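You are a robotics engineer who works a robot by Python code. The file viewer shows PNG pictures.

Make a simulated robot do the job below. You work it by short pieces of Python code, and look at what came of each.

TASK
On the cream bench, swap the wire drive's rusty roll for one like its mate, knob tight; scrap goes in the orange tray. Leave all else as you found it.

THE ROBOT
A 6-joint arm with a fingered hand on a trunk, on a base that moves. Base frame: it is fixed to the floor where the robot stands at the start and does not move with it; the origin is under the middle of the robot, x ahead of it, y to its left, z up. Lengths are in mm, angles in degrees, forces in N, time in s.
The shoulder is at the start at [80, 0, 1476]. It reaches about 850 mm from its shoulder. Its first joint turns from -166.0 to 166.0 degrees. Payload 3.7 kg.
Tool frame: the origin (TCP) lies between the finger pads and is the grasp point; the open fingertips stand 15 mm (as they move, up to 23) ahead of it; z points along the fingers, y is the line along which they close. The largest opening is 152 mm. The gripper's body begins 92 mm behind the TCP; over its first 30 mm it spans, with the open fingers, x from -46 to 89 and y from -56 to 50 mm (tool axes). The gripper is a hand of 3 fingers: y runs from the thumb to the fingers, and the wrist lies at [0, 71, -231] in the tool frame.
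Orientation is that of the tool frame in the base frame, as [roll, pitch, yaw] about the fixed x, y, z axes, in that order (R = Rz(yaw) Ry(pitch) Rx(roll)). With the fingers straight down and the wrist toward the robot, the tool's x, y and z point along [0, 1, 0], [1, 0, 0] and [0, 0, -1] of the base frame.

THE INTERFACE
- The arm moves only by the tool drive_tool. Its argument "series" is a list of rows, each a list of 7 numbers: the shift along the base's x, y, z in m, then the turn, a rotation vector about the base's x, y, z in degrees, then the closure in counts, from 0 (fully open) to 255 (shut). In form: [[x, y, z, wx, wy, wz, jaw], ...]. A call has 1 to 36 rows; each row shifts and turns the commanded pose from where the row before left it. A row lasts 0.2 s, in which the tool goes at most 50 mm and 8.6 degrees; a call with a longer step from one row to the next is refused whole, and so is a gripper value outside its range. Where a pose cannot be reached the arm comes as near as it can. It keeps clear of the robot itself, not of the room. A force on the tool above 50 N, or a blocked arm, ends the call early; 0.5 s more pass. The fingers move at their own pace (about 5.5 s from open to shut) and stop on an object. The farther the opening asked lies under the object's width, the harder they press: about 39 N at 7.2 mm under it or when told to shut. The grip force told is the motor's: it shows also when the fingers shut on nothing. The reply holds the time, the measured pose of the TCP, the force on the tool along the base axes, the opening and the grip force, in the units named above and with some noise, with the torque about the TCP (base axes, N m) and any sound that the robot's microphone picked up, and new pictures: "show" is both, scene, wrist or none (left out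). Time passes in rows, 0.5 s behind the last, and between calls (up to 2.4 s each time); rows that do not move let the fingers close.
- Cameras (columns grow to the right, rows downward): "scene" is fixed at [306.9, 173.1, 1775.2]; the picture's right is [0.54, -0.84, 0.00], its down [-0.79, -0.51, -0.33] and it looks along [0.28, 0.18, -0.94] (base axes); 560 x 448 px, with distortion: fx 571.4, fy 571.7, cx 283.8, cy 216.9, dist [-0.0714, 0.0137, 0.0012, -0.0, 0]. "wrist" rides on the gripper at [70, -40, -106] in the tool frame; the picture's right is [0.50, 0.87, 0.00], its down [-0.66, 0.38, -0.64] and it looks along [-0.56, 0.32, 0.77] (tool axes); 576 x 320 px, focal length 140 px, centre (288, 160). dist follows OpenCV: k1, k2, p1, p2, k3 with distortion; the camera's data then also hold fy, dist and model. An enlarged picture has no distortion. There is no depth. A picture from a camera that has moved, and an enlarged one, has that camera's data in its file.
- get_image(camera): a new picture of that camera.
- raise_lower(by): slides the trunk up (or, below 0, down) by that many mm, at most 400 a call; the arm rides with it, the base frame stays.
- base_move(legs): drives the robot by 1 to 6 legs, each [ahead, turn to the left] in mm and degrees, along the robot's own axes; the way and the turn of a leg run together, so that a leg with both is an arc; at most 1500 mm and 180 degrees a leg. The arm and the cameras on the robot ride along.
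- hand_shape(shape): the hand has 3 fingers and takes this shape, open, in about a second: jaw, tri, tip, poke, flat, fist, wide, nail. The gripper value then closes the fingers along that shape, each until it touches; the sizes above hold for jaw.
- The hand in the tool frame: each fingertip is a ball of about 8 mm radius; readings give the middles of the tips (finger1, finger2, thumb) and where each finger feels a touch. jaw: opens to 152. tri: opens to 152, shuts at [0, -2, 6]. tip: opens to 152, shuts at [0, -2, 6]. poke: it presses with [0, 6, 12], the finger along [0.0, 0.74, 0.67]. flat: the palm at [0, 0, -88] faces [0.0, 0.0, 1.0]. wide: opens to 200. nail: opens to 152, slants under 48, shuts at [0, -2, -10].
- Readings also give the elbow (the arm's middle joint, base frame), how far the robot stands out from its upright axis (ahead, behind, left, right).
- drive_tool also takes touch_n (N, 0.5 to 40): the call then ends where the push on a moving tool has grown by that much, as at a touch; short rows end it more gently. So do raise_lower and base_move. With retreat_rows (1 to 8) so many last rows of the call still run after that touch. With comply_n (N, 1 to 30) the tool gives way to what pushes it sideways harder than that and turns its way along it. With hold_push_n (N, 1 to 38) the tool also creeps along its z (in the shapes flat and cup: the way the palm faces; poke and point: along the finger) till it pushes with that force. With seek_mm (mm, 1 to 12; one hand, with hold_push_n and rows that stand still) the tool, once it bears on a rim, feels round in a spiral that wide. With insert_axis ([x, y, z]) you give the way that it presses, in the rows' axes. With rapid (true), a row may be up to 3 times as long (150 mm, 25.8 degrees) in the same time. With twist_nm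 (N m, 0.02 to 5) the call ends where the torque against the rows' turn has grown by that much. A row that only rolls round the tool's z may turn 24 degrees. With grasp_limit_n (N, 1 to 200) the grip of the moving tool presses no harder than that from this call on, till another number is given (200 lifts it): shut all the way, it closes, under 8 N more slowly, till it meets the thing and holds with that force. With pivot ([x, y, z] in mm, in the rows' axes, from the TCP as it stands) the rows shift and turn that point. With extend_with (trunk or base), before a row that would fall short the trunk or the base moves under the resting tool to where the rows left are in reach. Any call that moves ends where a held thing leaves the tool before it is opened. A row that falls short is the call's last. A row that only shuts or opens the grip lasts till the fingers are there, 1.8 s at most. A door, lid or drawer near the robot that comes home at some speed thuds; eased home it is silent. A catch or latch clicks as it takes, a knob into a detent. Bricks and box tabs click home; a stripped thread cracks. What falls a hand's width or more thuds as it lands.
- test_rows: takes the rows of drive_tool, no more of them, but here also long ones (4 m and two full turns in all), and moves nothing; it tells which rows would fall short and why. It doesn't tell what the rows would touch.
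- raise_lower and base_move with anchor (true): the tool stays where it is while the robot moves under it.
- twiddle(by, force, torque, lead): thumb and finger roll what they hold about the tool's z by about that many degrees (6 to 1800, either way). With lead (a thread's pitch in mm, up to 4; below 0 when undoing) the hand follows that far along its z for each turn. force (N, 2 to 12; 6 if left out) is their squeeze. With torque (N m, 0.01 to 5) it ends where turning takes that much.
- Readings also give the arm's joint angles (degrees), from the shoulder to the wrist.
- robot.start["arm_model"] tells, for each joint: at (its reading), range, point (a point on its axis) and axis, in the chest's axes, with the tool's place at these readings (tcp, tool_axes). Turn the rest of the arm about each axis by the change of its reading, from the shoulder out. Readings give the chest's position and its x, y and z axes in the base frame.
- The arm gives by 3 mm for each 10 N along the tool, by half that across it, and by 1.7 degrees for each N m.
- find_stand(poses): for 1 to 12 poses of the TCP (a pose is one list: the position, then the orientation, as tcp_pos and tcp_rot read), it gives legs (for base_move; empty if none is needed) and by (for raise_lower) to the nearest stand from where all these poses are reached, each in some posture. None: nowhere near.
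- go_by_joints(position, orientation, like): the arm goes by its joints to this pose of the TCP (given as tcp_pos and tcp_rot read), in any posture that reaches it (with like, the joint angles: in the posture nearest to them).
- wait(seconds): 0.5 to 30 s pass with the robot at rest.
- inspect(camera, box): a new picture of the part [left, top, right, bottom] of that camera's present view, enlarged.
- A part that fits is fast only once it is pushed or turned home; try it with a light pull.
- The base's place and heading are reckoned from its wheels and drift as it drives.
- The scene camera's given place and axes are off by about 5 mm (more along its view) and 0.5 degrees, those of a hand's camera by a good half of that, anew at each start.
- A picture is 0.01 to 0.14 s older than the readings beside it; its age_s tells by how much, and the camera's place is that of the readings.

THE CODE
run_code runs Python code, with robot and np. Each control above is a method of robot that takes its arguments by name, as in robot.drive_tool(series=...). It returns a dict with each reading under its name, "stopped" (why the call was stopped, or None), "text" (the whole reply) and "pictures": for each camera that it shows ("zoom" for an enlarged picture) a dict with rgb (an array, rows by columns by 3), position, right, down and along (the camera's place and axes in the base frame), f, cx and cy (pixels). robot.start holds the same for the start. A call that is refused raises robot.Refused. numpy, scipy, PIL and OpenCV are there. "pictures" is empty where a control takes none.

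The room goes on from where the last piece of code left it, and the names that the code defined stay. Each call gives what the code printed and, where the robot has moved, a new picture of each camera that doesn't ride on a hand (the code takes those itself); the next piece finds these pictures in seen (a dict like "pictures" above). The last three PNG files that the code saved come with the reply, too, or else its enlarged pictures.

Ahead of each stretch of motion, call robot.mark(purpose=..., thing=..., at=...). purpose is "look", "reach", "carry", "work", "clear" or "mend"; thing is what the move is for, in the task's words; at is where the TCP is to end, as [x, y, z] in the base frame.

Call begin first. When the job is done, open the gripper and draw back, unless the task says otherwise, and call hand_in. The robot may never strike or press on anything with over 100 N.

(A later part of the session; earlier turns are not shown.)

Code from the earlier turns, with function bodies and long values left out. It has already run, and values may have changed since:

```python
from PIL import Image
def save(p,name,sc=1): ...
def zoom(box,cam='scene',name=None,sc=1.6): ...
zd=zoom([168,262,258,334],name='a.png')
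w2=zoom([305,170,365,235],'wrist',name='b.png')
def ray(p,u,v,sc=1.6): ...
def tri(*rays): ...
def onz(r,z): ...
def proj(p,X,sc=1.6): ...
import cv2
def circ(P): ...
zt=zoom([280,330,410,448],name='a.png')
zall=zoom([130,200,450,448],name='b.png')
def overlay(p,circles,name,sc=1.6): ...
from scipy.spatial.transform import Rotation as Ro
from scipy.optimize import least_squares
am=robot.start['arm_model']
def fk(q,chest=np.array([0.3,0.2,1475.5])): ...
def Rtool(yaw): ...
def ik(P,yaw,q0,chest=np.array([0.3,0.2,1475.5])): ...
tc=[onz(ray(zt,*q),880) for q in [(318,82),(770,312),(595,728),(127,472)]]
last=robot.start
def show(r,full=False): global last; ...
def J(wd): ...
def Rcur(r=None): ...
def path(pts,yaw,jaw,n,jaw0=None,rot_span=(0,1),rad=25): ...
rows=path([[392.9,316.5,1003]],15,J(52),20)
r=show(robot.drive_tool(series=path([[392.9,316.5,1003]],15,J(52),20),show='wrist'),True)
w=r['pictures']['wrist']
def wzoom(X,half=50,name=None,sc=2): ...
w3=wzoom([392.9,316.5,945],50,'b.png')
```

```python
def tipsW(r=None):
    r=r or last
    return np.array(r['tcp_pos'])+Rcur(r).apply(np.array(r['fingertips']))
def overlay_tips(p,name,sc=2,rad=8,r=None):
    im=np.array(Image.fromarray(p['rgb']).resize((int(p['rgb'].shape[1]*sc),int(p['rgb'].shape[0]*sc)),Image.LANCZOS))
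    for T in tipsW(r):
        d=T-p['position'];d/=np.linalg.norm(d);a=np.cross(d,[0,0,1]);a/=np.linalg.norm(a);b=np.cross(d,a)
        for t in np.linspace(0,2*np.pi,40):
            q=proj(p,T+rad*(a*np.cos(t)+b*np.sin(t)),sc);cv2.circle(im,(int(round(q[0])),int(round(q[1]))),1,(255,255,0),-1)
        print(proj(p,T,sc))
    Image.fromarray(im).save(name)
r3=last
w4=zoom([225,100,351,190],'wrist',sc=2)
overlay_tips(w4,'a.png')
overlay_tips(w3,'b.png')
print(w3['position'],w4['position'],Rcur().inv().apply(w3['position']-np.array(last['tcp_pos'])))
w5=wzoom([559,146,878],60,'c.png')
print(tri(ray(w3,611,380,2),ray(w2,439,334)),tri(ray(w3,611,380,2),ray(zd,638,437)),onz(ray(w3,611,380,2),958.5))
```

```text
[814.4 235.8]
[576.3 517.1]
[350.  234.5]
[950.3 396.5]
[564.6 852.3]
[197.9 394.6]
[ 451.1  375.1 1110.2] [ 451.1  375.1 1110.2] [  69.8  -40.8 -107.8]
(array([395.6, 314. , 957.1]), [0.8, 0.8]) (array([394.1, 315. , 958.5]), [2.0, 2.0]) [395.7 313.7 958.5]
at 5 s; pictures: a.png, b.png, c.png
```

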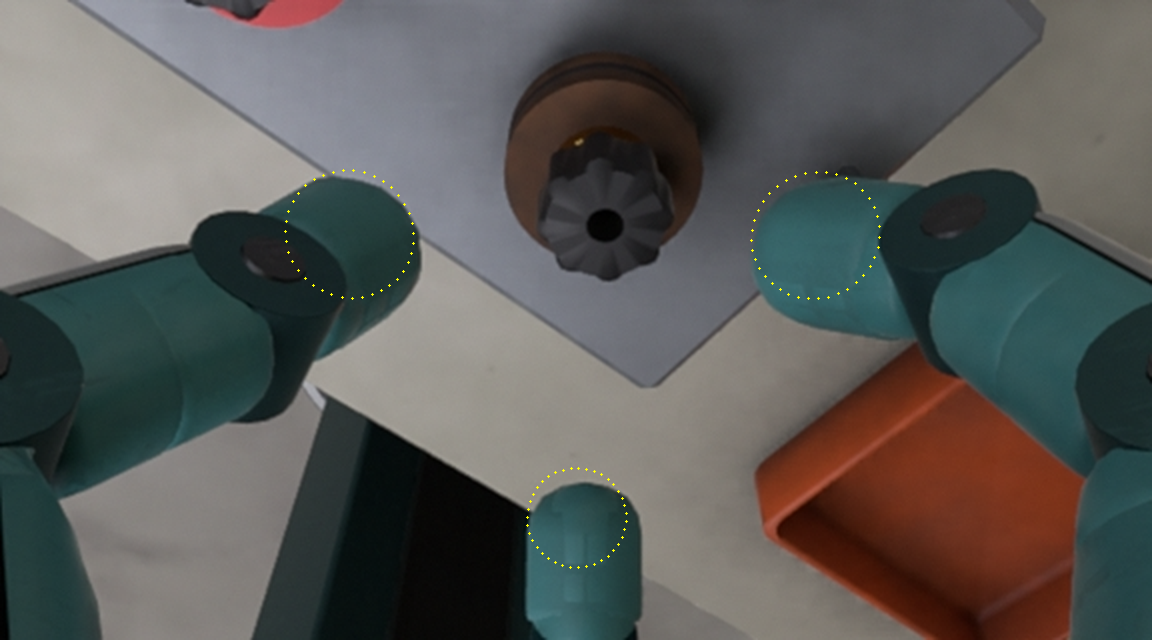

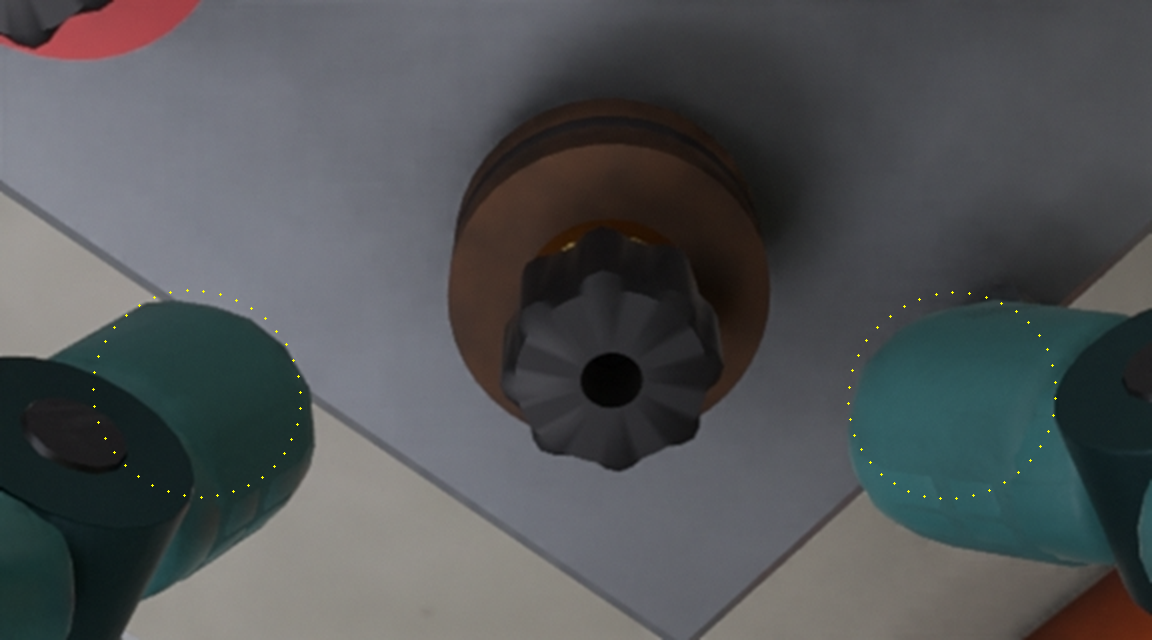

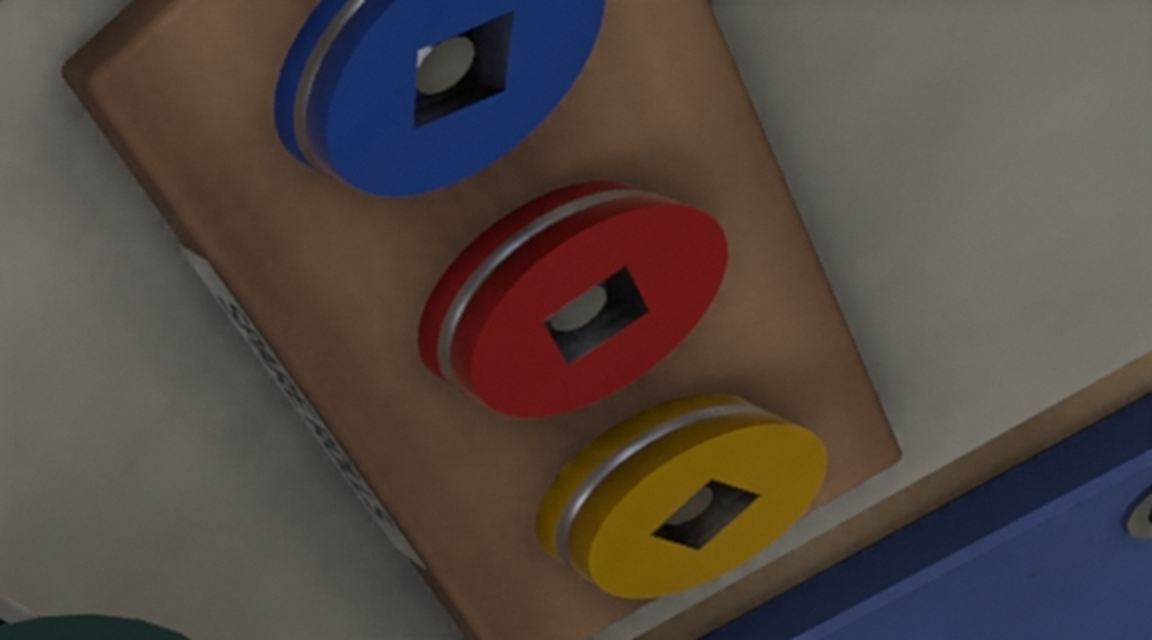

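```python
robot.mark(purpose='reach',thing="the rusty roll's knob",at=[396,315,958])
r=show(robot.drive_tool(series=path([[396.0,314.8,958]],15,J(36),10),touch_n=6))
r6=r
w6=wzoom([396,315,950],55,'a.png')
overlay(w6,[(396,314.8,958.5,22),(396,314.8,939.5,37),(396,314.8,926.5,37)],'b.png',2)
overlay_tips(w6,'c.png')
```

```text
clock: 8.0
tcp_pos: [395.5, 314.5, 957.9]
tcp_rot: [-179.9, 0.0, 14.8]
wrist_force: [0.5, -0.1, 0.0]
ft_torque: [0.0, 0.0, 0.01]
width: 33.9
grip_force: 0.2
shape: tip
fingertips: [[22.0, 13.8, 6.1], [-22.1, 12.7, 5.9], [-0.5, -25.8, 5.9]]
joint angles: [-36.4, 20.1, 0.0, 82.2, 36.9, -86.0, 114.4]
joints allow a turn about the tool's z of: [50.0, -60.0]
chest position: [0.3, 0.1, 1475.5]
[828.1 226.7]
[571.3 534.1]
[320.9 224.7]
at 8 s; pictures: scene, a.png, b.png, c.png
```

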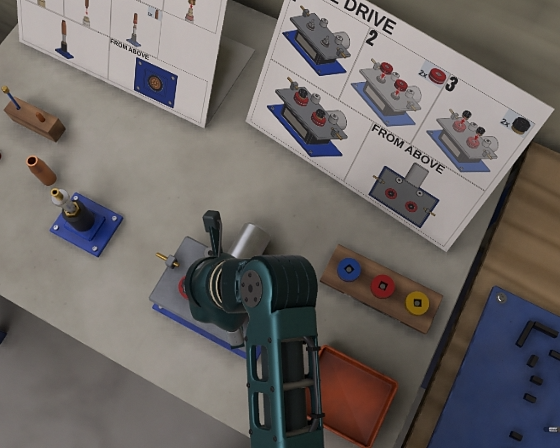

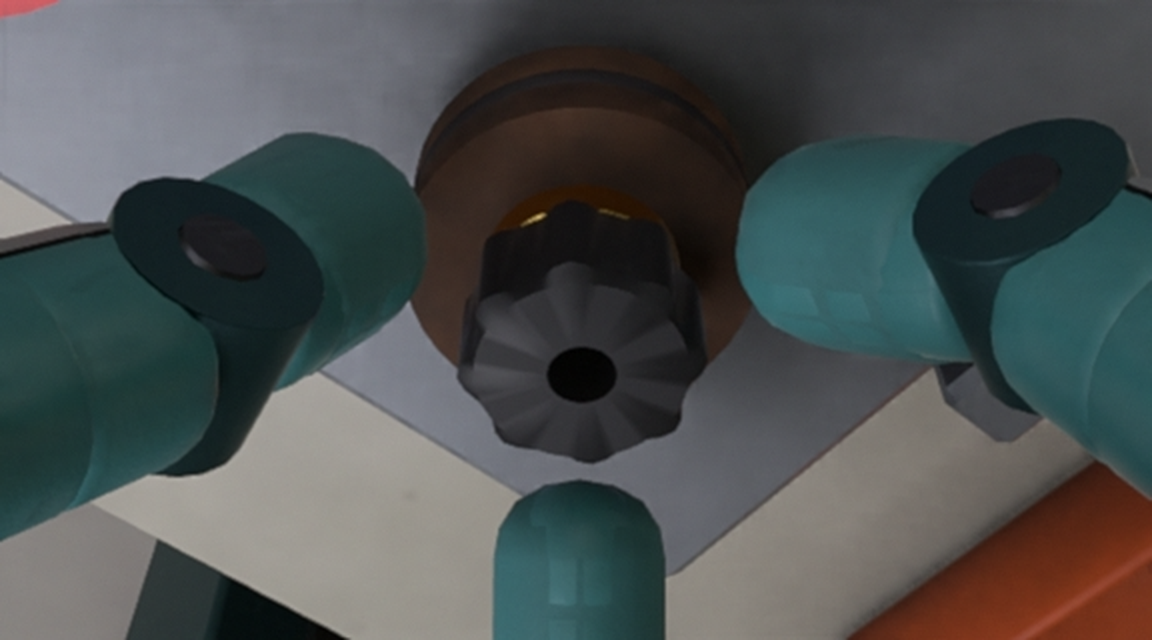

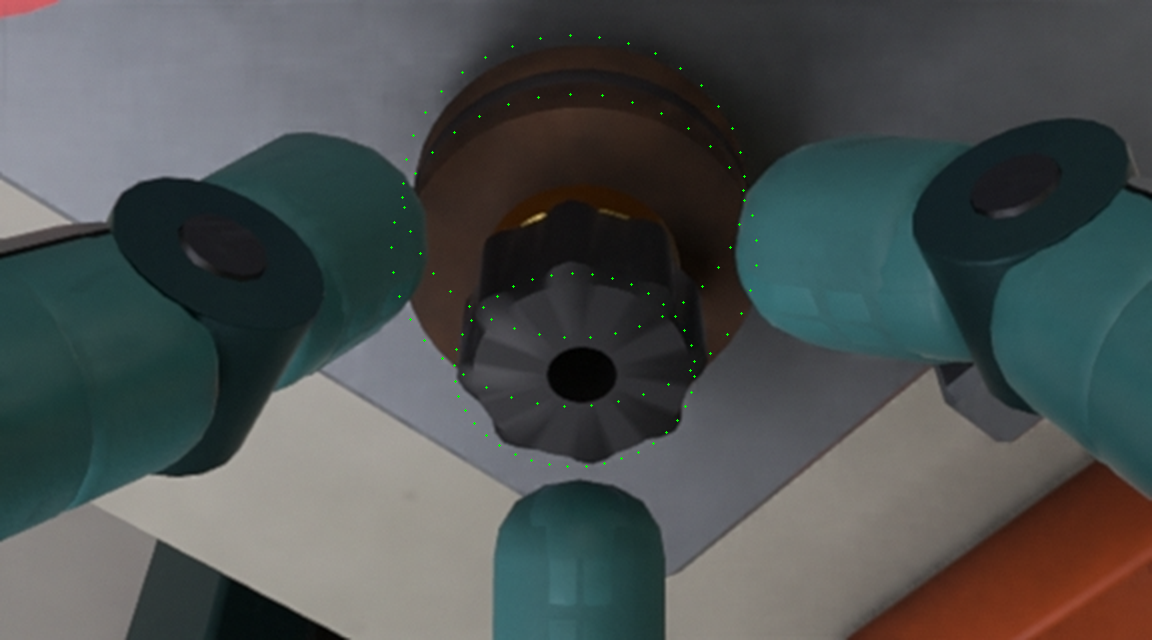

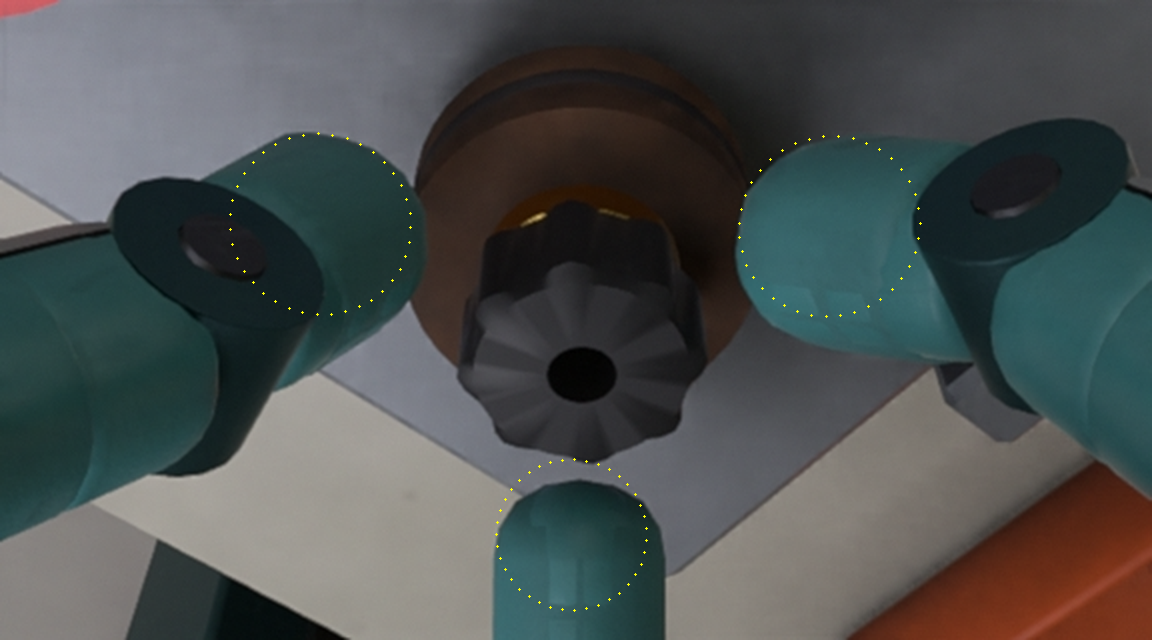

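```python
print(tri(ray(w3,611,380,2),ray(w6,581.5,374.5,2)),tri(ray(w3,611,380,2),ray(w6,581.5,374.5,2),ray(w2,439,334)))
robot.mark(purpose='work',thing="the rusty roll's knob",at=[396,315,968])
r=show(robot.twiddle(by=-360,force=8,torque=1.0,lead=-1.0),True)
r7=r
w7=wzoom([396,315,950],55,'a.png')
```

```text
(array([393.8, 311.7, 953.5]), [0.0, 0.0]) (array([395.7, 313.8, 957.1]), [0.8, 0.2, 0.9])
clock: 57.6
tcp_pos: [394.8, 314.5, 960.6]
tcp_rot: [-179.4, -1.0, 16.0]
wrist_force: [-0.1, -0.2, 0.4]
mean force: [-0.05, -0.28, -0.5]
ft_torque: [-0.01, 0.0, 0.01]
width: 23.0
grip_force: 0.0
shape: tip
fingertips: [[17.9, 9.4, 6.1], [-15.9, 10.2, 6.1], [0.3, -19.4, 6.3]]
joint angles: [-36.4, 19.8, 0.0, 82.8, 37.3, -86.2, 113.0]
elbow: [199.9, 88.8, 1165.7]
trunk travel left (down, up): [-837.0, 3.0]
robot x, y, heading: [-1.0, 1.2, 0.2]
stands out: [474.0, 268.0, 395.0, 304.0]
chest position: [0.3, 0.2, 1475.5]
chest axes: [[1.0, 0.0, 0.0], [0.0, 1.0, -0.0001], [0.0, 0.0001, 1.0]]
fingers rolled: -360.0
strokes: 7
at 58 s; pictures: scene, a.png
```

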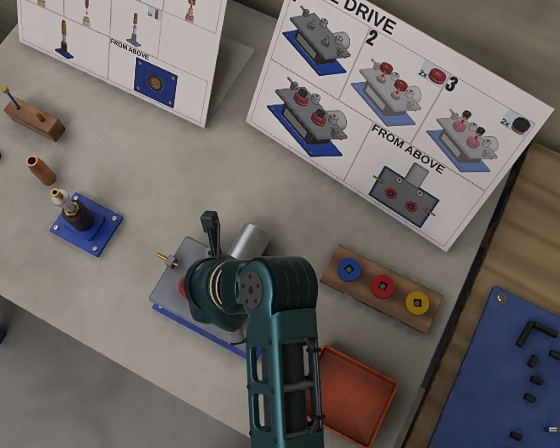

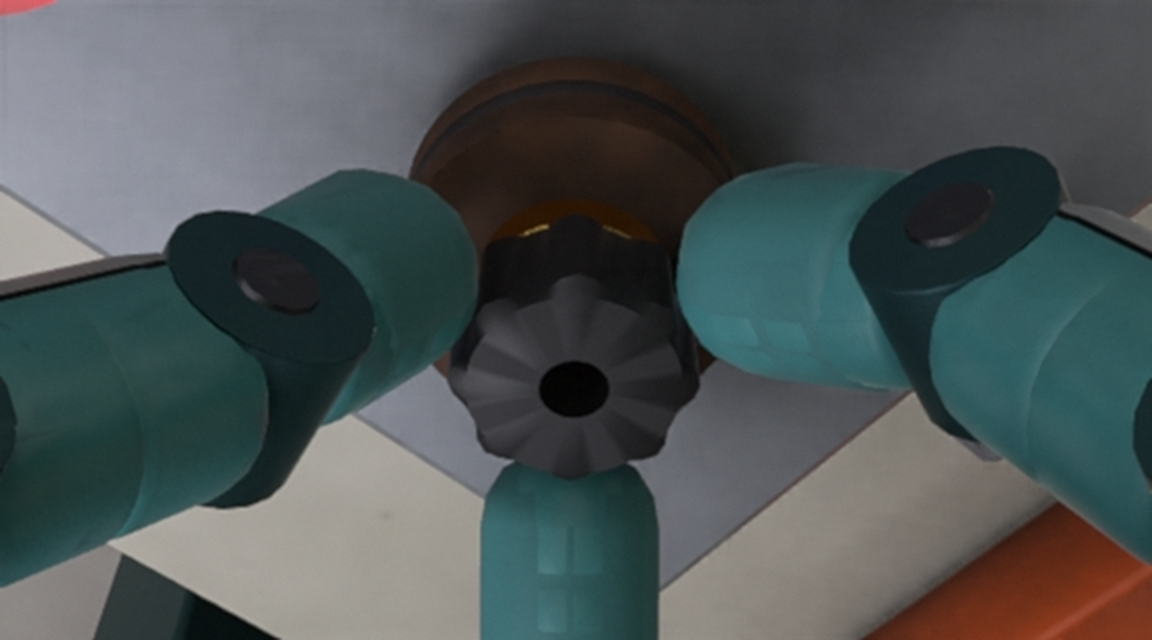

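```python
def zat(r,xy):
    o,d=r;t=((np.array(xy)-o[:2])@d[:2])/(d[:2]@d[:2]);return (o+t*d).round(2)
K=[395.7,313.8]
for p,hole,edge,corner in ((w6,(581.5,374.5),(582,107),(675,574)),(w7,(574,389),(574,118),None)):
    print(zat(ray(p,*hole,2),K),onz(ray(p,*edge,2),938.5))
def bright(p,name,sc=2,g=0.55):
    a=(255*(p['rgb']/255.)**g).astype(np.uint8);save({'rgb':a},name,sc)
w7b=wzoom([396,315,947],48,None);bright(w7b,'a.png');bright(w6,'b.png');bright(w7,'c.png')
```

```text
[395.8 313.7 957.2] [408.3 326.  938.5]
[395.1 314.3 960.5] [406.5 325.9 938.5]
at 58 s; pictures: a.png, b.png, c.png
```

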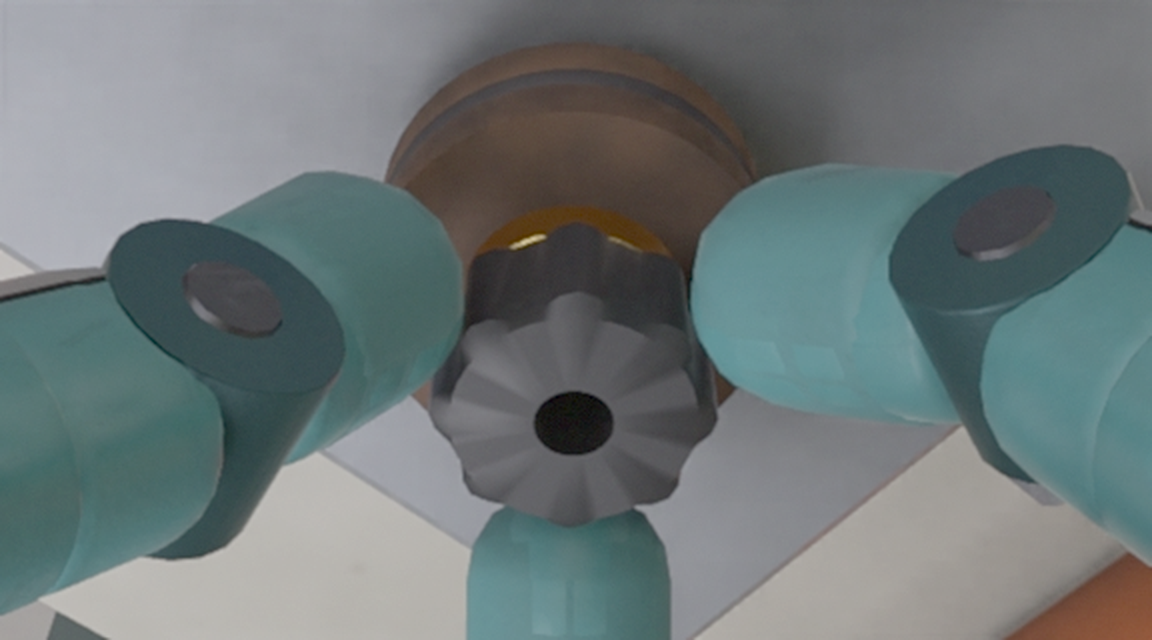

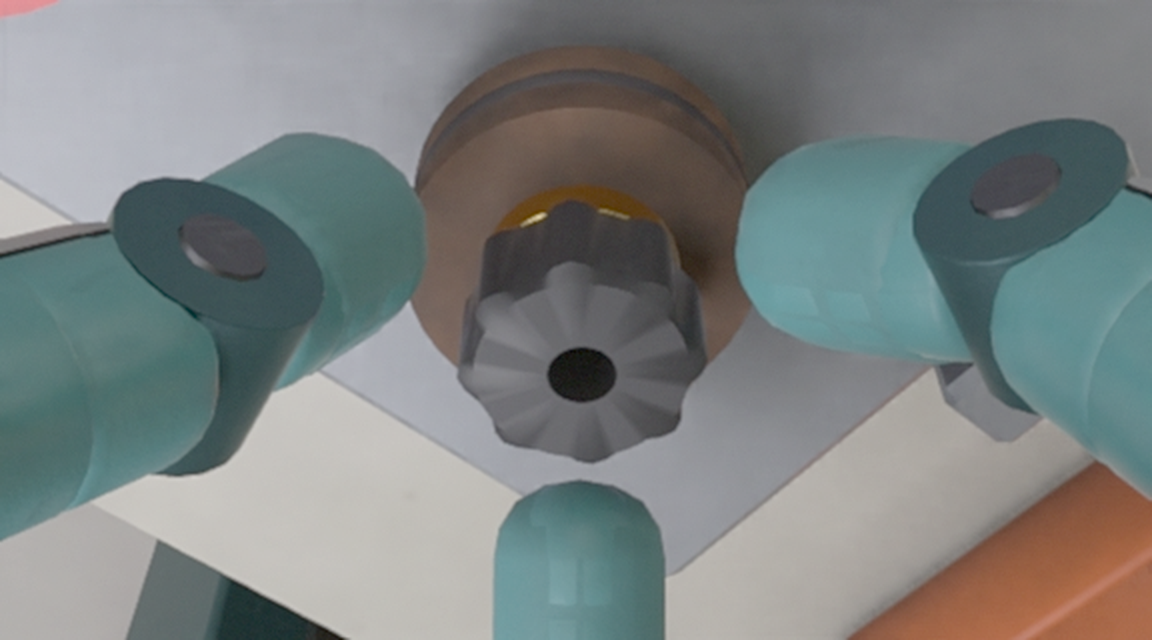

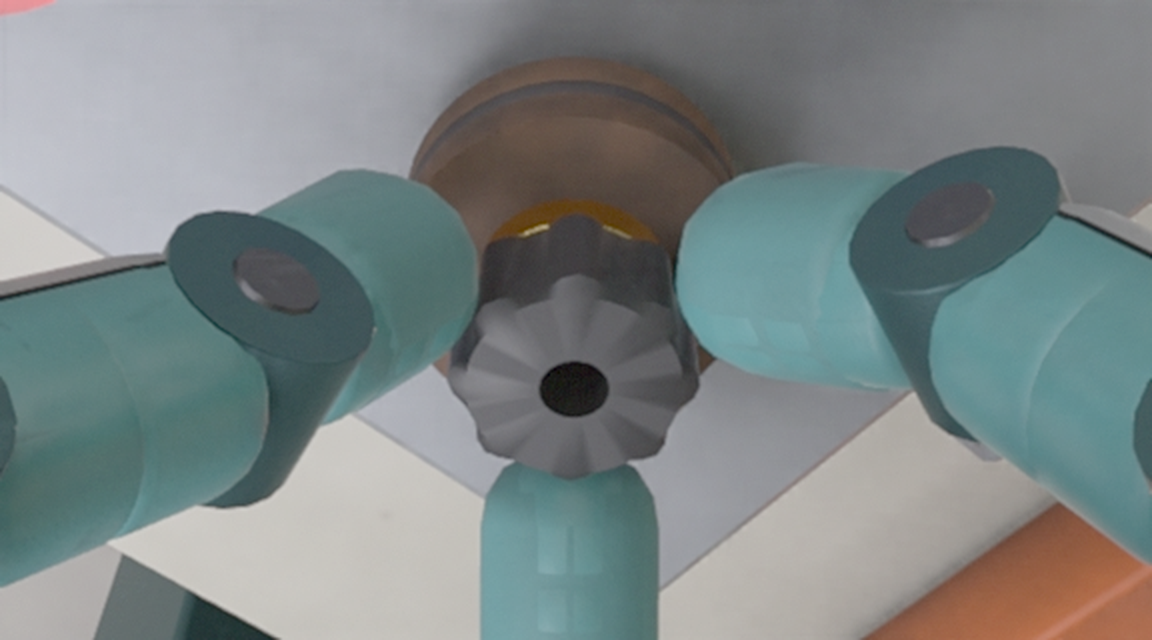

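```python
robot.mark(purpose='work',thing="the rusty roll's knob",at=[395.5,314.5,966])
r=show(robot.drive_tool(series=path([[395.3,314.6,957.8]],15,J(27),3)))
r=show(robot.twiddle(by=-1440,force=6,lead=-1.0),True)
r8=r
w8=wzoom([396,315,950],55,None);bright(w8,'a.png')
```

```text
clock: 58.5
tcp_pos: [395.3, 313.7, 956.9]
tcp_rot: [179.7, 0.0, 14.9]
wrist_force: [-0.7, 0.0, 0.3]
ft_torque: [0.0, 0.02, 0.01]
width: 25.6
grip_force: 0.0
shape: tip
fingertips: [[19.4, 10.9, 5.7], [-18.4, 10.8, 6.0], [-0.1, -21.9, 6.2]]
joint angles: [-36.5, 20.3, 0.0, 81.6, 36.5, -85.8, 114.1]
joints allow a turn about the tool's z of: [50.0, -60.0]
chest position: [0.4, 0.3, 1475.5]
clock: 126.4
tcp_pos: [394.5, 314.9, 957.9]
tcp_rot: [-179.9, -0.1, 56.4]
wrist_force: [0.6, -1.1, -0.6]
mean force: [-0.25, -0.37, -0.35]
ft_torque: [0.03, 0.0, -0.04]
width: 27.9
grip_force: 0.1
shape: tip
fingertips: [[19.4, 10.9, 5.7], [-19.1, 11.2, 6.3], [-0.1, -22.0, 6.6]]
joint angles: [-36.4, 29.9, 0.0, 65.8, 39.3, -107.1, 78.1]
elbow: [242.6, 119.5, 1198.6]
trunk travel left (down, up): [-837.0, 3.0]
robot x, y, heading: [-1.0, 1.2, 0.2]
stands out: [516.0, 268.0, 425.0, 304.0]
chest position: [0.3, 0.1, 1475.5]
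chest axes: [[1.0, 0.0, 0.0], [0.0, 1.0, -0.0001], [0.0, 0.0001, 1.0]]
fingers rolled: -520.0
strokes: 9
at 126 s; pictures: scene, a.png
```

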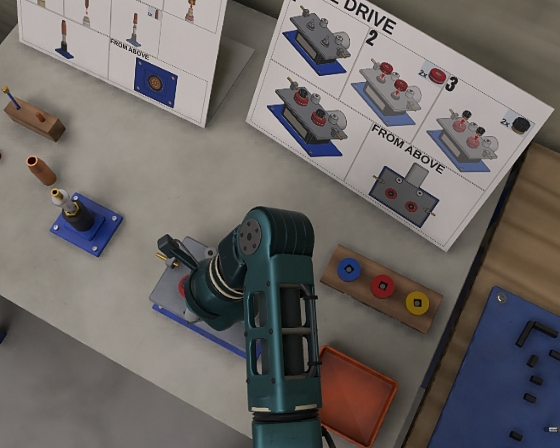

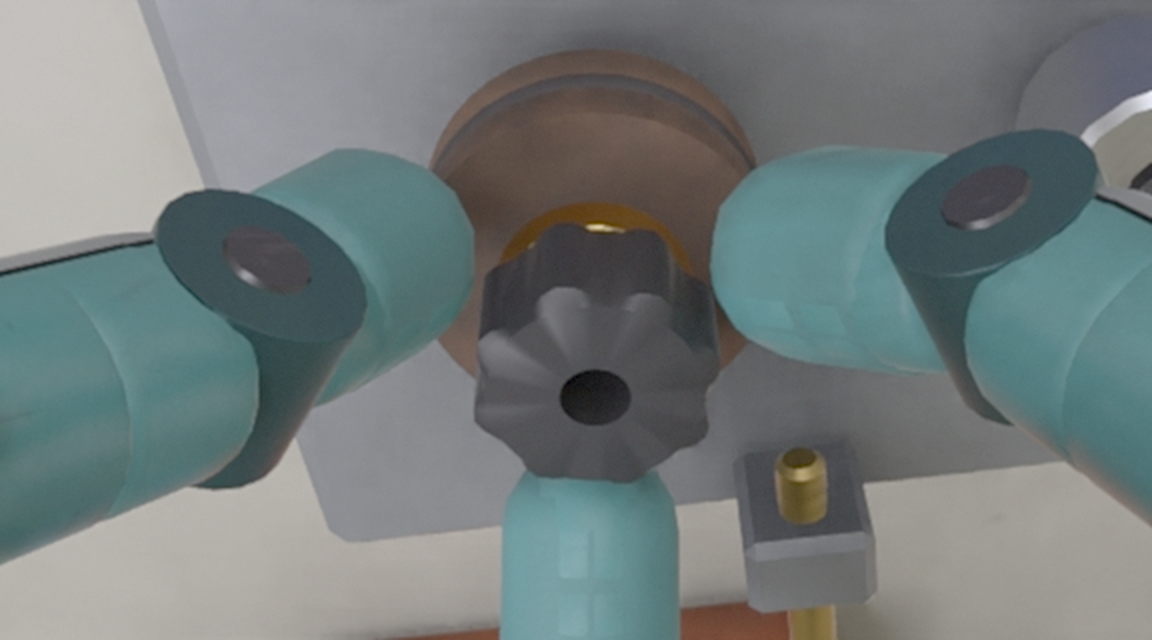

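```python
print(r8['stopped'],[k for k in r8])
r=show(robot.twiddle(by=-1440,force=6,lead=-1.0));print(r['stopped'])
r9=r
w9=wzoom([396,315,950],55,None);bright(w9,'a.png')
```

```text
None ['stopped', 'text', 'clock', 'tcp_pos', 'tcp_rot', 'wrist_force', 'mean force', 'ft_torque', 'width', 'grip_force', 'shape', 'fingertips', 'joint angles', 'elbow', 'trunk travel left (down, up)', 'robot x, y, heading', 'stands out', 'chest position', 'chest axes', 'fingers rolled', 'strokes', 'pictures']
clock: 159.7
tcp_pos: [395.2, 314.5, 963.7]
tcp_rot: [179.7, -0.2, 56.6]
wrist_force: [0.8, 1.6, -1.1]
ft_torque: [0.02, -0.03, -0.01]
width: 19.2
grip_force: 6.0
shape: tip
fingertips: [[16.1, 8.8, 6.5], [-15.3, 9.7, 5.7], [1.1, -17.3, 5.9]]
touch: [[11.2, 7.5, 5.9], [-10.4, 5.1, 6.9], [-1.0, -10.5, 5.9]]
joint angles: [-36.4, 29.5, 0.0, 67.6, 39.4, -108.1, 78.7]
chest position: [0.6, 0.5, 1475.5]
fingers rolled: -240.0
strokes: 4
stopped: it has come off its thread and is still held
it has come off its thread and is still held
at 160 s; pictures: scene, a.png
```

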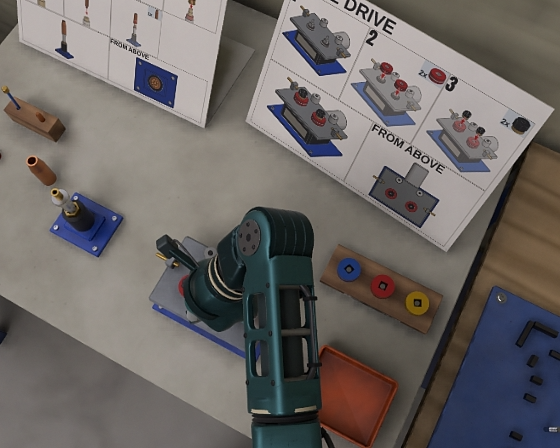

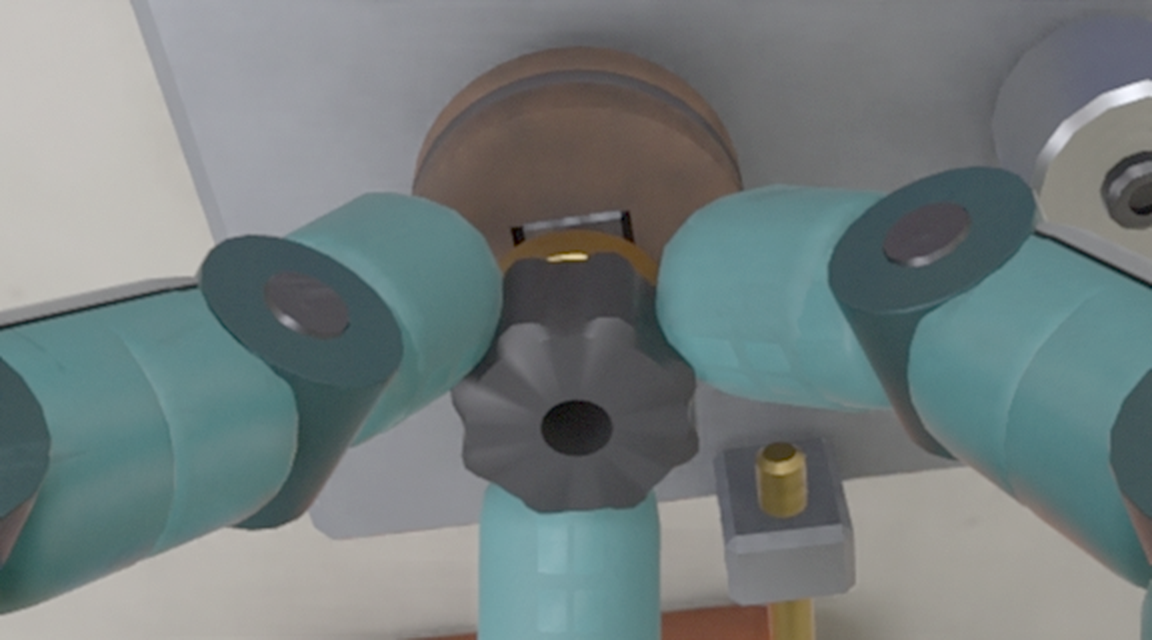

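```python
off=np.array([2.6,-2.1,0])
S=lambda u,v,z:(onz(ray(zall,u,v),z)+off)
plate=[S(163,110,921),S(437,250,921),S(343,435,921),S(57,283,921)]
rack=[S(583,131,866),S(873,275,866),S(826,378,866),S(531,229,866)]
tray=[t+off for t in tc]
print('plate',np.array(plate),'\nrack',np.array(rack),'\ntube',S(431,342,933),S(366,311,933),'\nmotor',S(325,72,890),S(396,112,890),'\nedge',S(0,482,853),S(410,712,853),'\nsign',S(645,0,855),S(882,152,855))
# finger joints from picture w4 (thumb side face at tool x=+9)
for uv in ((272,258),):
    o,d=ray(w4,*uv,2);o=Rcur(r3).inv().apply(o-np.array(r3['tcp_pos']));d=Rcur(r3).inv().apply(d);print('distal joint',o+d*(9-o[0])/d[0])
o,d=ray(w9,308,305,2);o=Rcur(r9).inv().apply(o-np.array(r9['tcp_pos']));d=Rcur(r9).inv().apply(d);print('distal joint',o+d*(9-o[0])/d[0])
a=onz(ray(w9,511,228,2),938.5);b=onz(ray(w9,629,210,2),938.5);print('square edge',a,b,np.linalg.norm(a-b),np.degrees(np.arctan2(*(b-a)[1::-1])))
def edge(P): return np.vstack([np.linspace(P[i],P[(i+1)%len(P)],60) for i in range(len(P))])
def ring(x,y,z,d): t=np.linspace(0,6.28,30);return np.c_[x+d/2*np.cos(t),y+d/2*np.sin(t),z+0*t]
obs=np.vstack([edge(plate),edge(rack),edge(tray),np.linspace(S(431,342,933),S(366,311,933),20),ring(556,204,878,37),ring(561,144,878,37),ring(567,84,878,37)])
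def fingers(P,yaw):
    out=[]
    for a in (90,-30,-150):
        e=np.array([np.cos(np.radians(yaw+a)),np.sin(np.radians(yaw+a)),0])
        k=[np.array(P)+e*r_+[0,0,z_] for r_,z_ in ((28,-6),(42,12),(56,47),(35,92))]
        out+= [np.linspace(k[i],k[i+1],8) for i in range(3)]
    return np.vstack(out)
from scipy.spatial import cKDTree
T=cKDTree(obs);res=[]
for x in range(460,505,5):
  for y in range(150,260,5):
    for yaw in (-20,-10,0,10,20,30,40,50):
        res.append((round(T.query(fingers([x,y,870],yaw))[0].min()-10,1),x,y,yaw))
res.sort(reverse=True)
for yaw in (-20,-10,0,10,20,30,40,50): print([q for q in res if q[3]==yaw][:3])
```

```text
plate [[452.  442.8 921. ]
 [467.9 268.2 921. ]
 [357.  256.6 921. ]
 [340.3 433.5 921. ]] 
rack [[586.8 239.7 866. ]
 [602.8  52.3 866. ]
 [535.3  47.5 866. ]
 [518.6 234.6 866. ]] 
tube [422.  242.8 933. ] [417.1 281.  933. ] 
motor [528.2 385.5 890. ] [530.1 336.5 890. ] 
edge [234.3 412.7 853. ] [258.4 151.5 853. ] 
sign [684.7 251.6 855. ] [676.5  81.  855. ]
distal joint [  9.  -41.7 -18.8]
distal joint [  9.  -27.6 -16.1]
square edge [389.8 318.6 938.5] [402.1 320.  938.5] 12.316707950755232 6.316788449378737
[(np.float64(16.2), 475, 210, -20), (np.float64(15.6), 475, 215, -20), (np.float64(15.4), 475, 220, -20)]
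[(np.float64(8.6), 475, 240, -10), (np.float64(8.1), 475, 235, -10), (np.float64(7.7), 475, 230, -10)]
[(np.float64(4.3), 480, 205, 0), (np.float64(3.4), 485, 160, 0), (np.float64(3.1), 485, 165, 0)]
[(np.float64(5.5), 460, 235, 10), (np.float64(5.5), 460, 230, 10), (np.float64(5.1), 460, 240, 10)]
[(np.float64(13.7), 460, 245, 20), (np.float64(13.2), 460, 250, 20), (np.float64(13.0), 460, 240, 20)]
[(np.float64(16.4), 465, 255, 30), (np.float64(14.5), 460, 255, 30), (np.float64(14.4), 465, 250, 30)]
[(np.float64(14.3), 475, 255, 40), (np.float64(14.3), 470, 255, 40), (np.float64(14.2), 475, 250, 40)]
[(np.float64(13.3), 480, 255, 50), (np.float64(12.8), 465, 185, 50), (np.float64(12.3), 465, 180, 50)]
at 160 s; pictures: none, as the robot has not moved
```

```python
def fingers(P,yaw,wd=36):
    out=[]
    for a in (90,-30,-150):
        e=np.array([np.cos(np.radians(yaw+a)),np.sin(np.radians(yaw+a)),0])
        k=[np.array(P)+e*r_+[0,0,z_] for r_,z_ in ((wd/2+8,-6),(wd/2+17,17),(wd/2+35,47),(35,92))]
        out+= [np.linspace(k[i],k[i+1],8) for i in range(3)]
    return np.vstack(out)
def fill(P,z): 
    return np.vstack([np.linspace(a,b,40) for a,b in zip(np.linspace(P[0],P[3],30),np.linspace(P[1],P[2],30))])*[1,1,0]+[0,0,z]
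blue=[S(66,306,858),S(351,461,858),S(451,267,858),S(165,115,858)]
obs2=np.vstack([obs,fill(plate,921),fill(plate,915),fill(blue,858),fill(tray,880),fill(rack,866)])
T=cKDTree(obs2);res=[]
for x in range(295,500,5):
  for y in range(190,330,5):
    for yaw in (-20,-10,0,10,20,30,40,50):
        res.append((float(round(T.query(fingers([x,y,870],yaw))[0].min()-10,1)),x,y,yaw))
res.sort(reverse=True)
for yaw in (-20,-10,0,10,20,30,40,50): print([q for q in res if q[3]==yaw][:2],[q for q in res if q[3]==yaw and q[1]>=320][:2])
```

```text
[(30.9, 295, 235, -20), (30.6, 295, 240, -20)] [(16.7, 475, 210, -20), (15.5, 475, 205, -20)]
[(36.0, 295, 240, -10), (35.2, 295, 235, -10)] [(16.3, 320, 220, -10), (15.9, 320, 225, -10)]
[(35.5, 295, 230, 0), (34.8, 300, 230, 0)] [(22.0, 320, 220, 0), (21.6, 320, 225, 0)]
[(36.3, 295, 225, 10), (34.3, 300, 225, 10)] [(26.5, 320, 220, 10), (26.0, 320, 225, 10)]
[(36.9, 295, 220, 20), (34.2, 300, 220, 20)] [(26.5, 320, 220, 20), (24.3, 325, 220, 20)]
[(33.1, 295, 210, 30), (32.6, 295, 215, 30)] [(21.8, 320, 220, 30), (18.9, 325, 220, 30)]
[(30.1, 295, 205, 40), (28.7, 295, 210, 40)] [(16.6, 320, 220, 40), (14.1, 345, 225, 40)]
[(24.5, 295, 205, 50), (24.1, 295, 190, 50)] [(14.4, 470, 190, 50), (12.9, 465, 190, 50)]
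at 160 s; pictures: none, as the robot has not moved
```

```python
robot.mark(purpose='carry',thing='the knob, to a free spot on the bench',at=[315,222,869])
p0=last['tcp_pos']
rows=path([[p0[0],p0[1],1000],[315,222,985],[315,222,884]],15,255,22,rot_span=(0.08,0.65),rad=22)
t=robot.test_rows(series=rows)['text'];print(t)
if t.startswith('every'):
    r=show(robot.drive_tool(series=rows,grasp_limit_n=8))
    r10=r;w10=wzoom(np.array(r['tcp_pos'])-[0,0,8],55,None);bright(w10,'a.png')
```

```text
every row is in reach
fingertips at the last pose, as now bent (base frame): [[332.0, 218.0, 878.0], [302.0, 210.0, 878.0], [310.0, 239.0, 878.0]]
clock: 164.5
tcp_pos: [313.5, 223.7, 884.2]
tcp_rot: [-179.9, -0.2, 14.8]
wrist_force: [-0.1, -0.5, 0.2]
ft_torque: [0.01, -0.03, 0.02]
width: 18.9
grip_force: 8.3
shape: tip
fingertips: [[16.1, 8.8, 6.5], [-15.3, 9.7, 5.7], [1.1, -17.3, 5.9]]
touch: [[9.9, 7.1, 5.7], [-9.3, 5.1, 5.6], [-0.7, -11.1, 5.1]]
joint angles: [-31.4, -0.6, 0.0, 93.7, 38.7, -81.8, 104.6]
joints allow a turn about the tool's z of: [50.0, -60.0]
chest position: [0.2, -0.0, 1475.5]
at 165 s; pictures: scene, a.png
```

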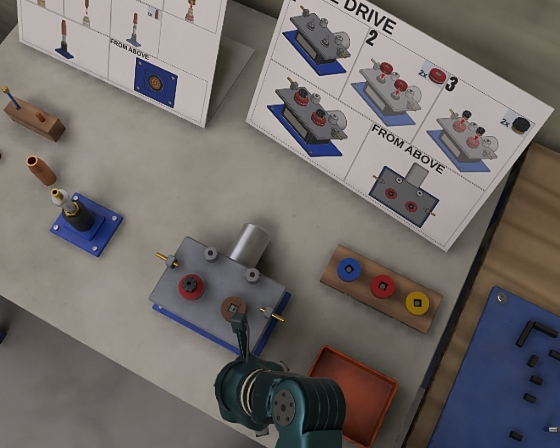

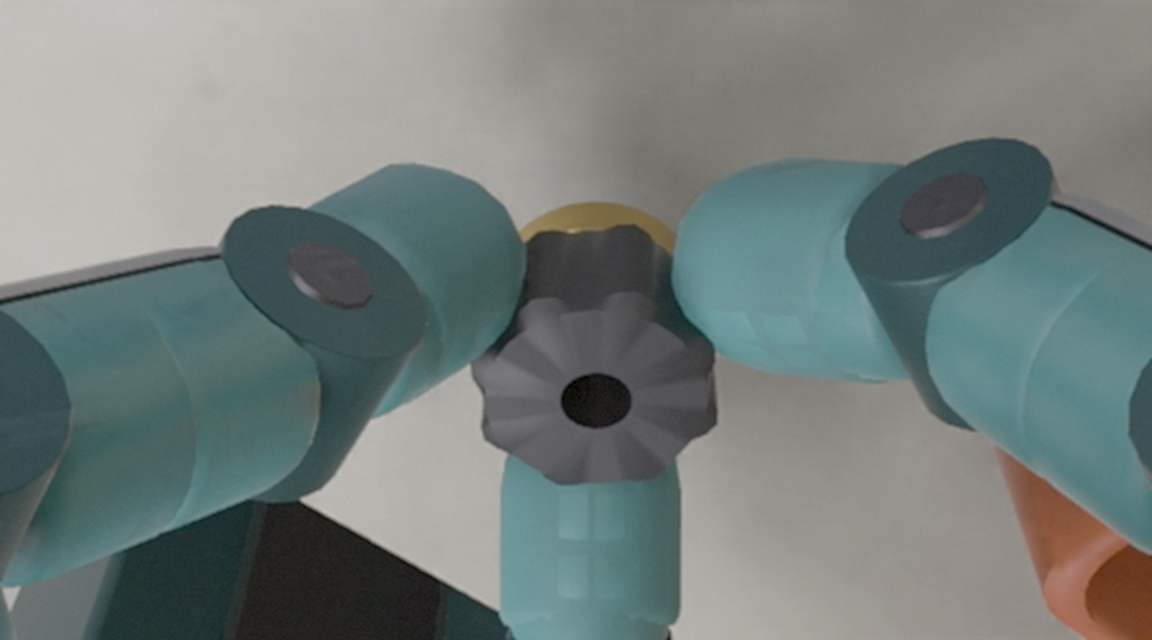

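```python
rows=[[0,0,-0.003,0,0,0,255]]*3+[[0,0,-0.0012,0,0,0,255]]*12
r=show(robot.drive_tool(series=rows,touch_n=2.0));print(r['stopped'])
r11=r;w11=wzoom(np.array(r['tcp_pos'])-[0,0,8],55,None);bright(w11,'a.png')
zs=zoom([200,280,270,336]);bright(zs,'b.png',1.6)
```

```text
clock: 167.5
tcp_pos: [313.3, 223.8, 867.5]
tcp_rot: [-179.9, -0.2, 14.8]
wrist_force: [-0.9, 0.0, 1.1]
ft_torque: [-0.01, 0.0, 0.0]
width: 18.8
grip_force: 8.0
shape: tip
fingertips: [[16.1, 8.8, 6.5], [-15.3, 9.7, 5.7], [1.1, -17.3, 5.9]]
touch: [[9.7, 7.7, 5.7], [-9.6, 4.8, 6.0], [-1.3, -11.1, 5.5]]
joint angles: [-31.5, -0.2, 0.0, 89.5, 39.1, -78.7, 102.2]
joints allow a turn about the tool's z of: [50.0, -70.0]
chest position: [0.2, -0.0, 1475.5]
stopped in row 12: the force on the tool changed by as much as was asked; the commanded pose now lies on the row's line, as far along as the tool got
stopped in row 12: the force on the tool changed by as much as was asked; the commanded pose now lies on the row's line, as far along as the tool got
at 167 s; pictures: scene, a.png, b.png
```

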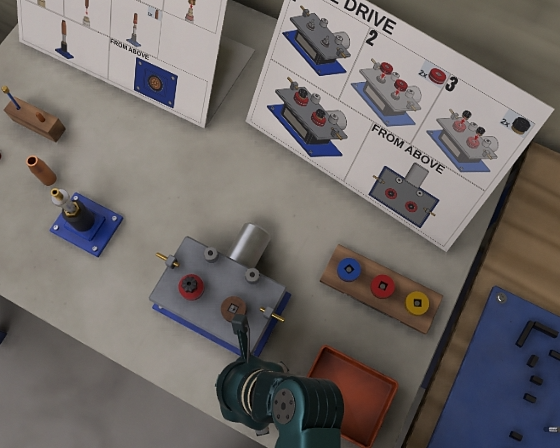

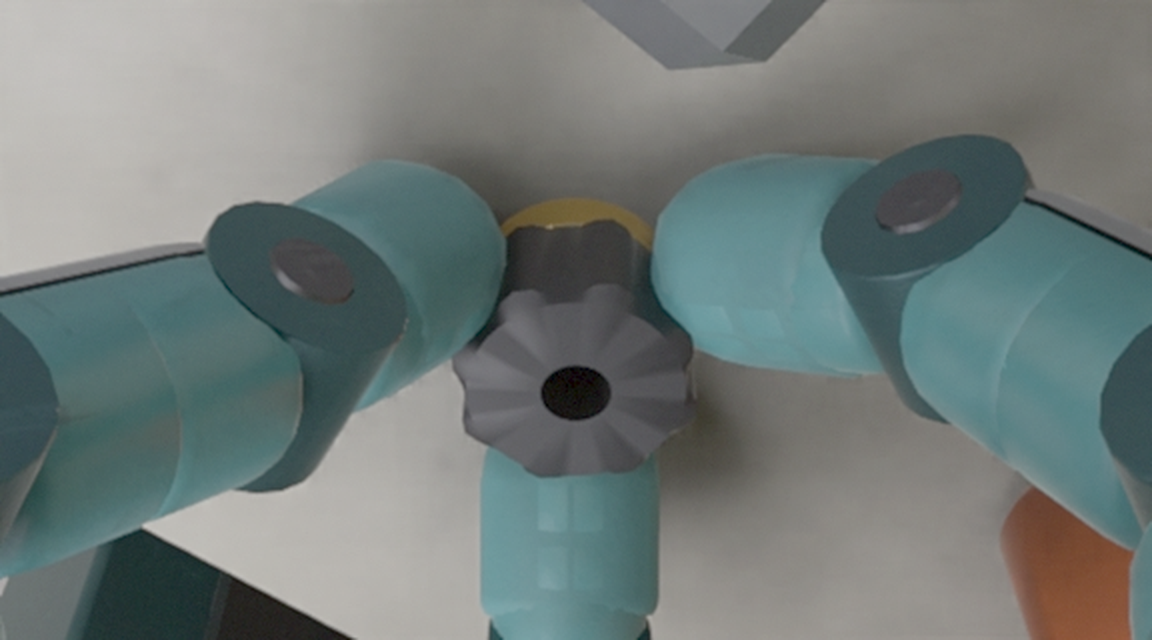

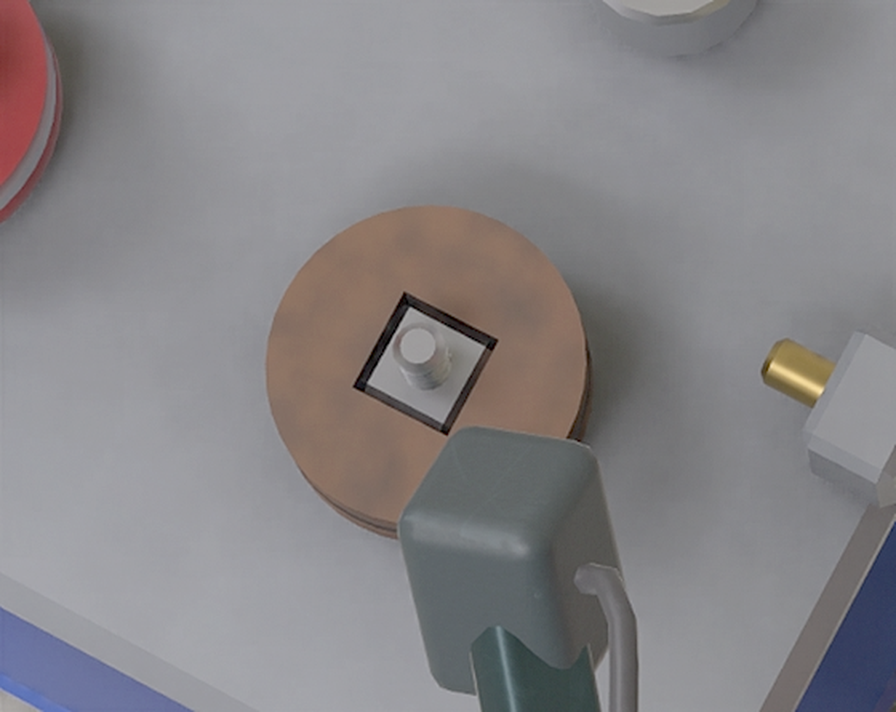

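```python
sq=[onz(ray(zs,*q),938.5) for q in [(404,291),(498,340),(447,436),(352,387)]]
for i in range(4):
    d=sq[(i+1)%4]-sq[i];print(np.linalg.norm(d).round(2),np.degrees(np.arctan2(d[1],d[0])).round(1))
print(np.mean(sq,0),'stud top',zat(ray(zs,419,347),np.mean(sq,0)[:2]))
knob_spot=np.array(last['tcp_pos'])
robot.mark(purpose='clear',thing='the knob',at=[313.3,223.8,900])
r=show(robot.drive_tool(series=[[0,0,0,0,0,0,J(34)]]))
r12=r;w12=wzoom(np.array(r['tcp_pos'])-[0,0,8],55,None);bright(w12,'a.png')
robot.mark(purpose='reach',thing='the rusty roll',at=[395.5,314.5,940])
rows=path([[313.3,223.8,990],[395.5,314.5,990],[395.5,314.5,966]],-10,J(47),20,rot_span=(0.3,0.9),rad=35)
for k in range(4): rows[k][6]=J(34)
t=robot.test_rows(series=rows)['text'];print(t)
if t.startswith('every'):
    r=show(robot.drive_tool(series=rows))
    r13=r;w13=wzoom([395.5,314.5,945],55,None);bright(w13,'b.png')
    overlay(w13,[(395.7,313.8,938.5,36),(395.7,313.8,926,36),(395.7,313.8,950,4)],'c.png',2)
```

```text
12.5 -84.7
12.49 -174.1
12.55 95.7
12.57 5.7
[392.6 316.6 938.5] stud top [392.8 316.5 948.7]
clock: 168.6
tcp_pos: [312.8, 223.1, 865.9]
tcp_rot: [-179.9, -0.2, 14.8]
wrist_force: [0.2, 0.6, 0.2]
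mean force: [0.04, 0.26, 0.62]
ft_torque: [0.03, 0.01, 0.01]
width: 32.9
grip_force: 0.1
shape: tip
fingertips: [[20.8, 12.0, 5.8], [-20.5, 12.3, 5.2], [-0.1, -25.3, 5.9]]
joint angles: [-31.5, -0.3, 0.0, 89.7, 39.1, -78.7, 102.2]
joints allow a turn about the tool's z of: [50.0, -70.0]
chest position: [0.3, 0.1, 1475.5]
every row is in reach
fingertips at the last pose, as now bent (base frame): [[416.0, 299.0, 961.0], [374.0, 306.0, 961.0], [401.0, 339.0, 961.0]]
clock: 173.0
tcp_pos: [397.0, 314.2, 965.6]
tcp_rot: [-179.9, -0.1, -9.8]
wrist_force: [0.5, -0.1, -0.2]
ft_torque: [0.01, -0.01, -0.01]
width: 46.0
grip_force: 0.0
shape: tip
fingertips: [[28.1, 16.2, 6.2], [-26.9, 16.5, 6.1], [-0.1, -31.3, 5.6]]
joint angles: [-38.6, 16.3, 0.0, 89.6, 26.2, -75.4, 138.7]
joints allow a turn about the tool's z of: [30.0, -80.0]
chest position: [0.4, 0.3, 1475.5]
at 173 s; pictures: scene, a.png, b.png, c.png
```

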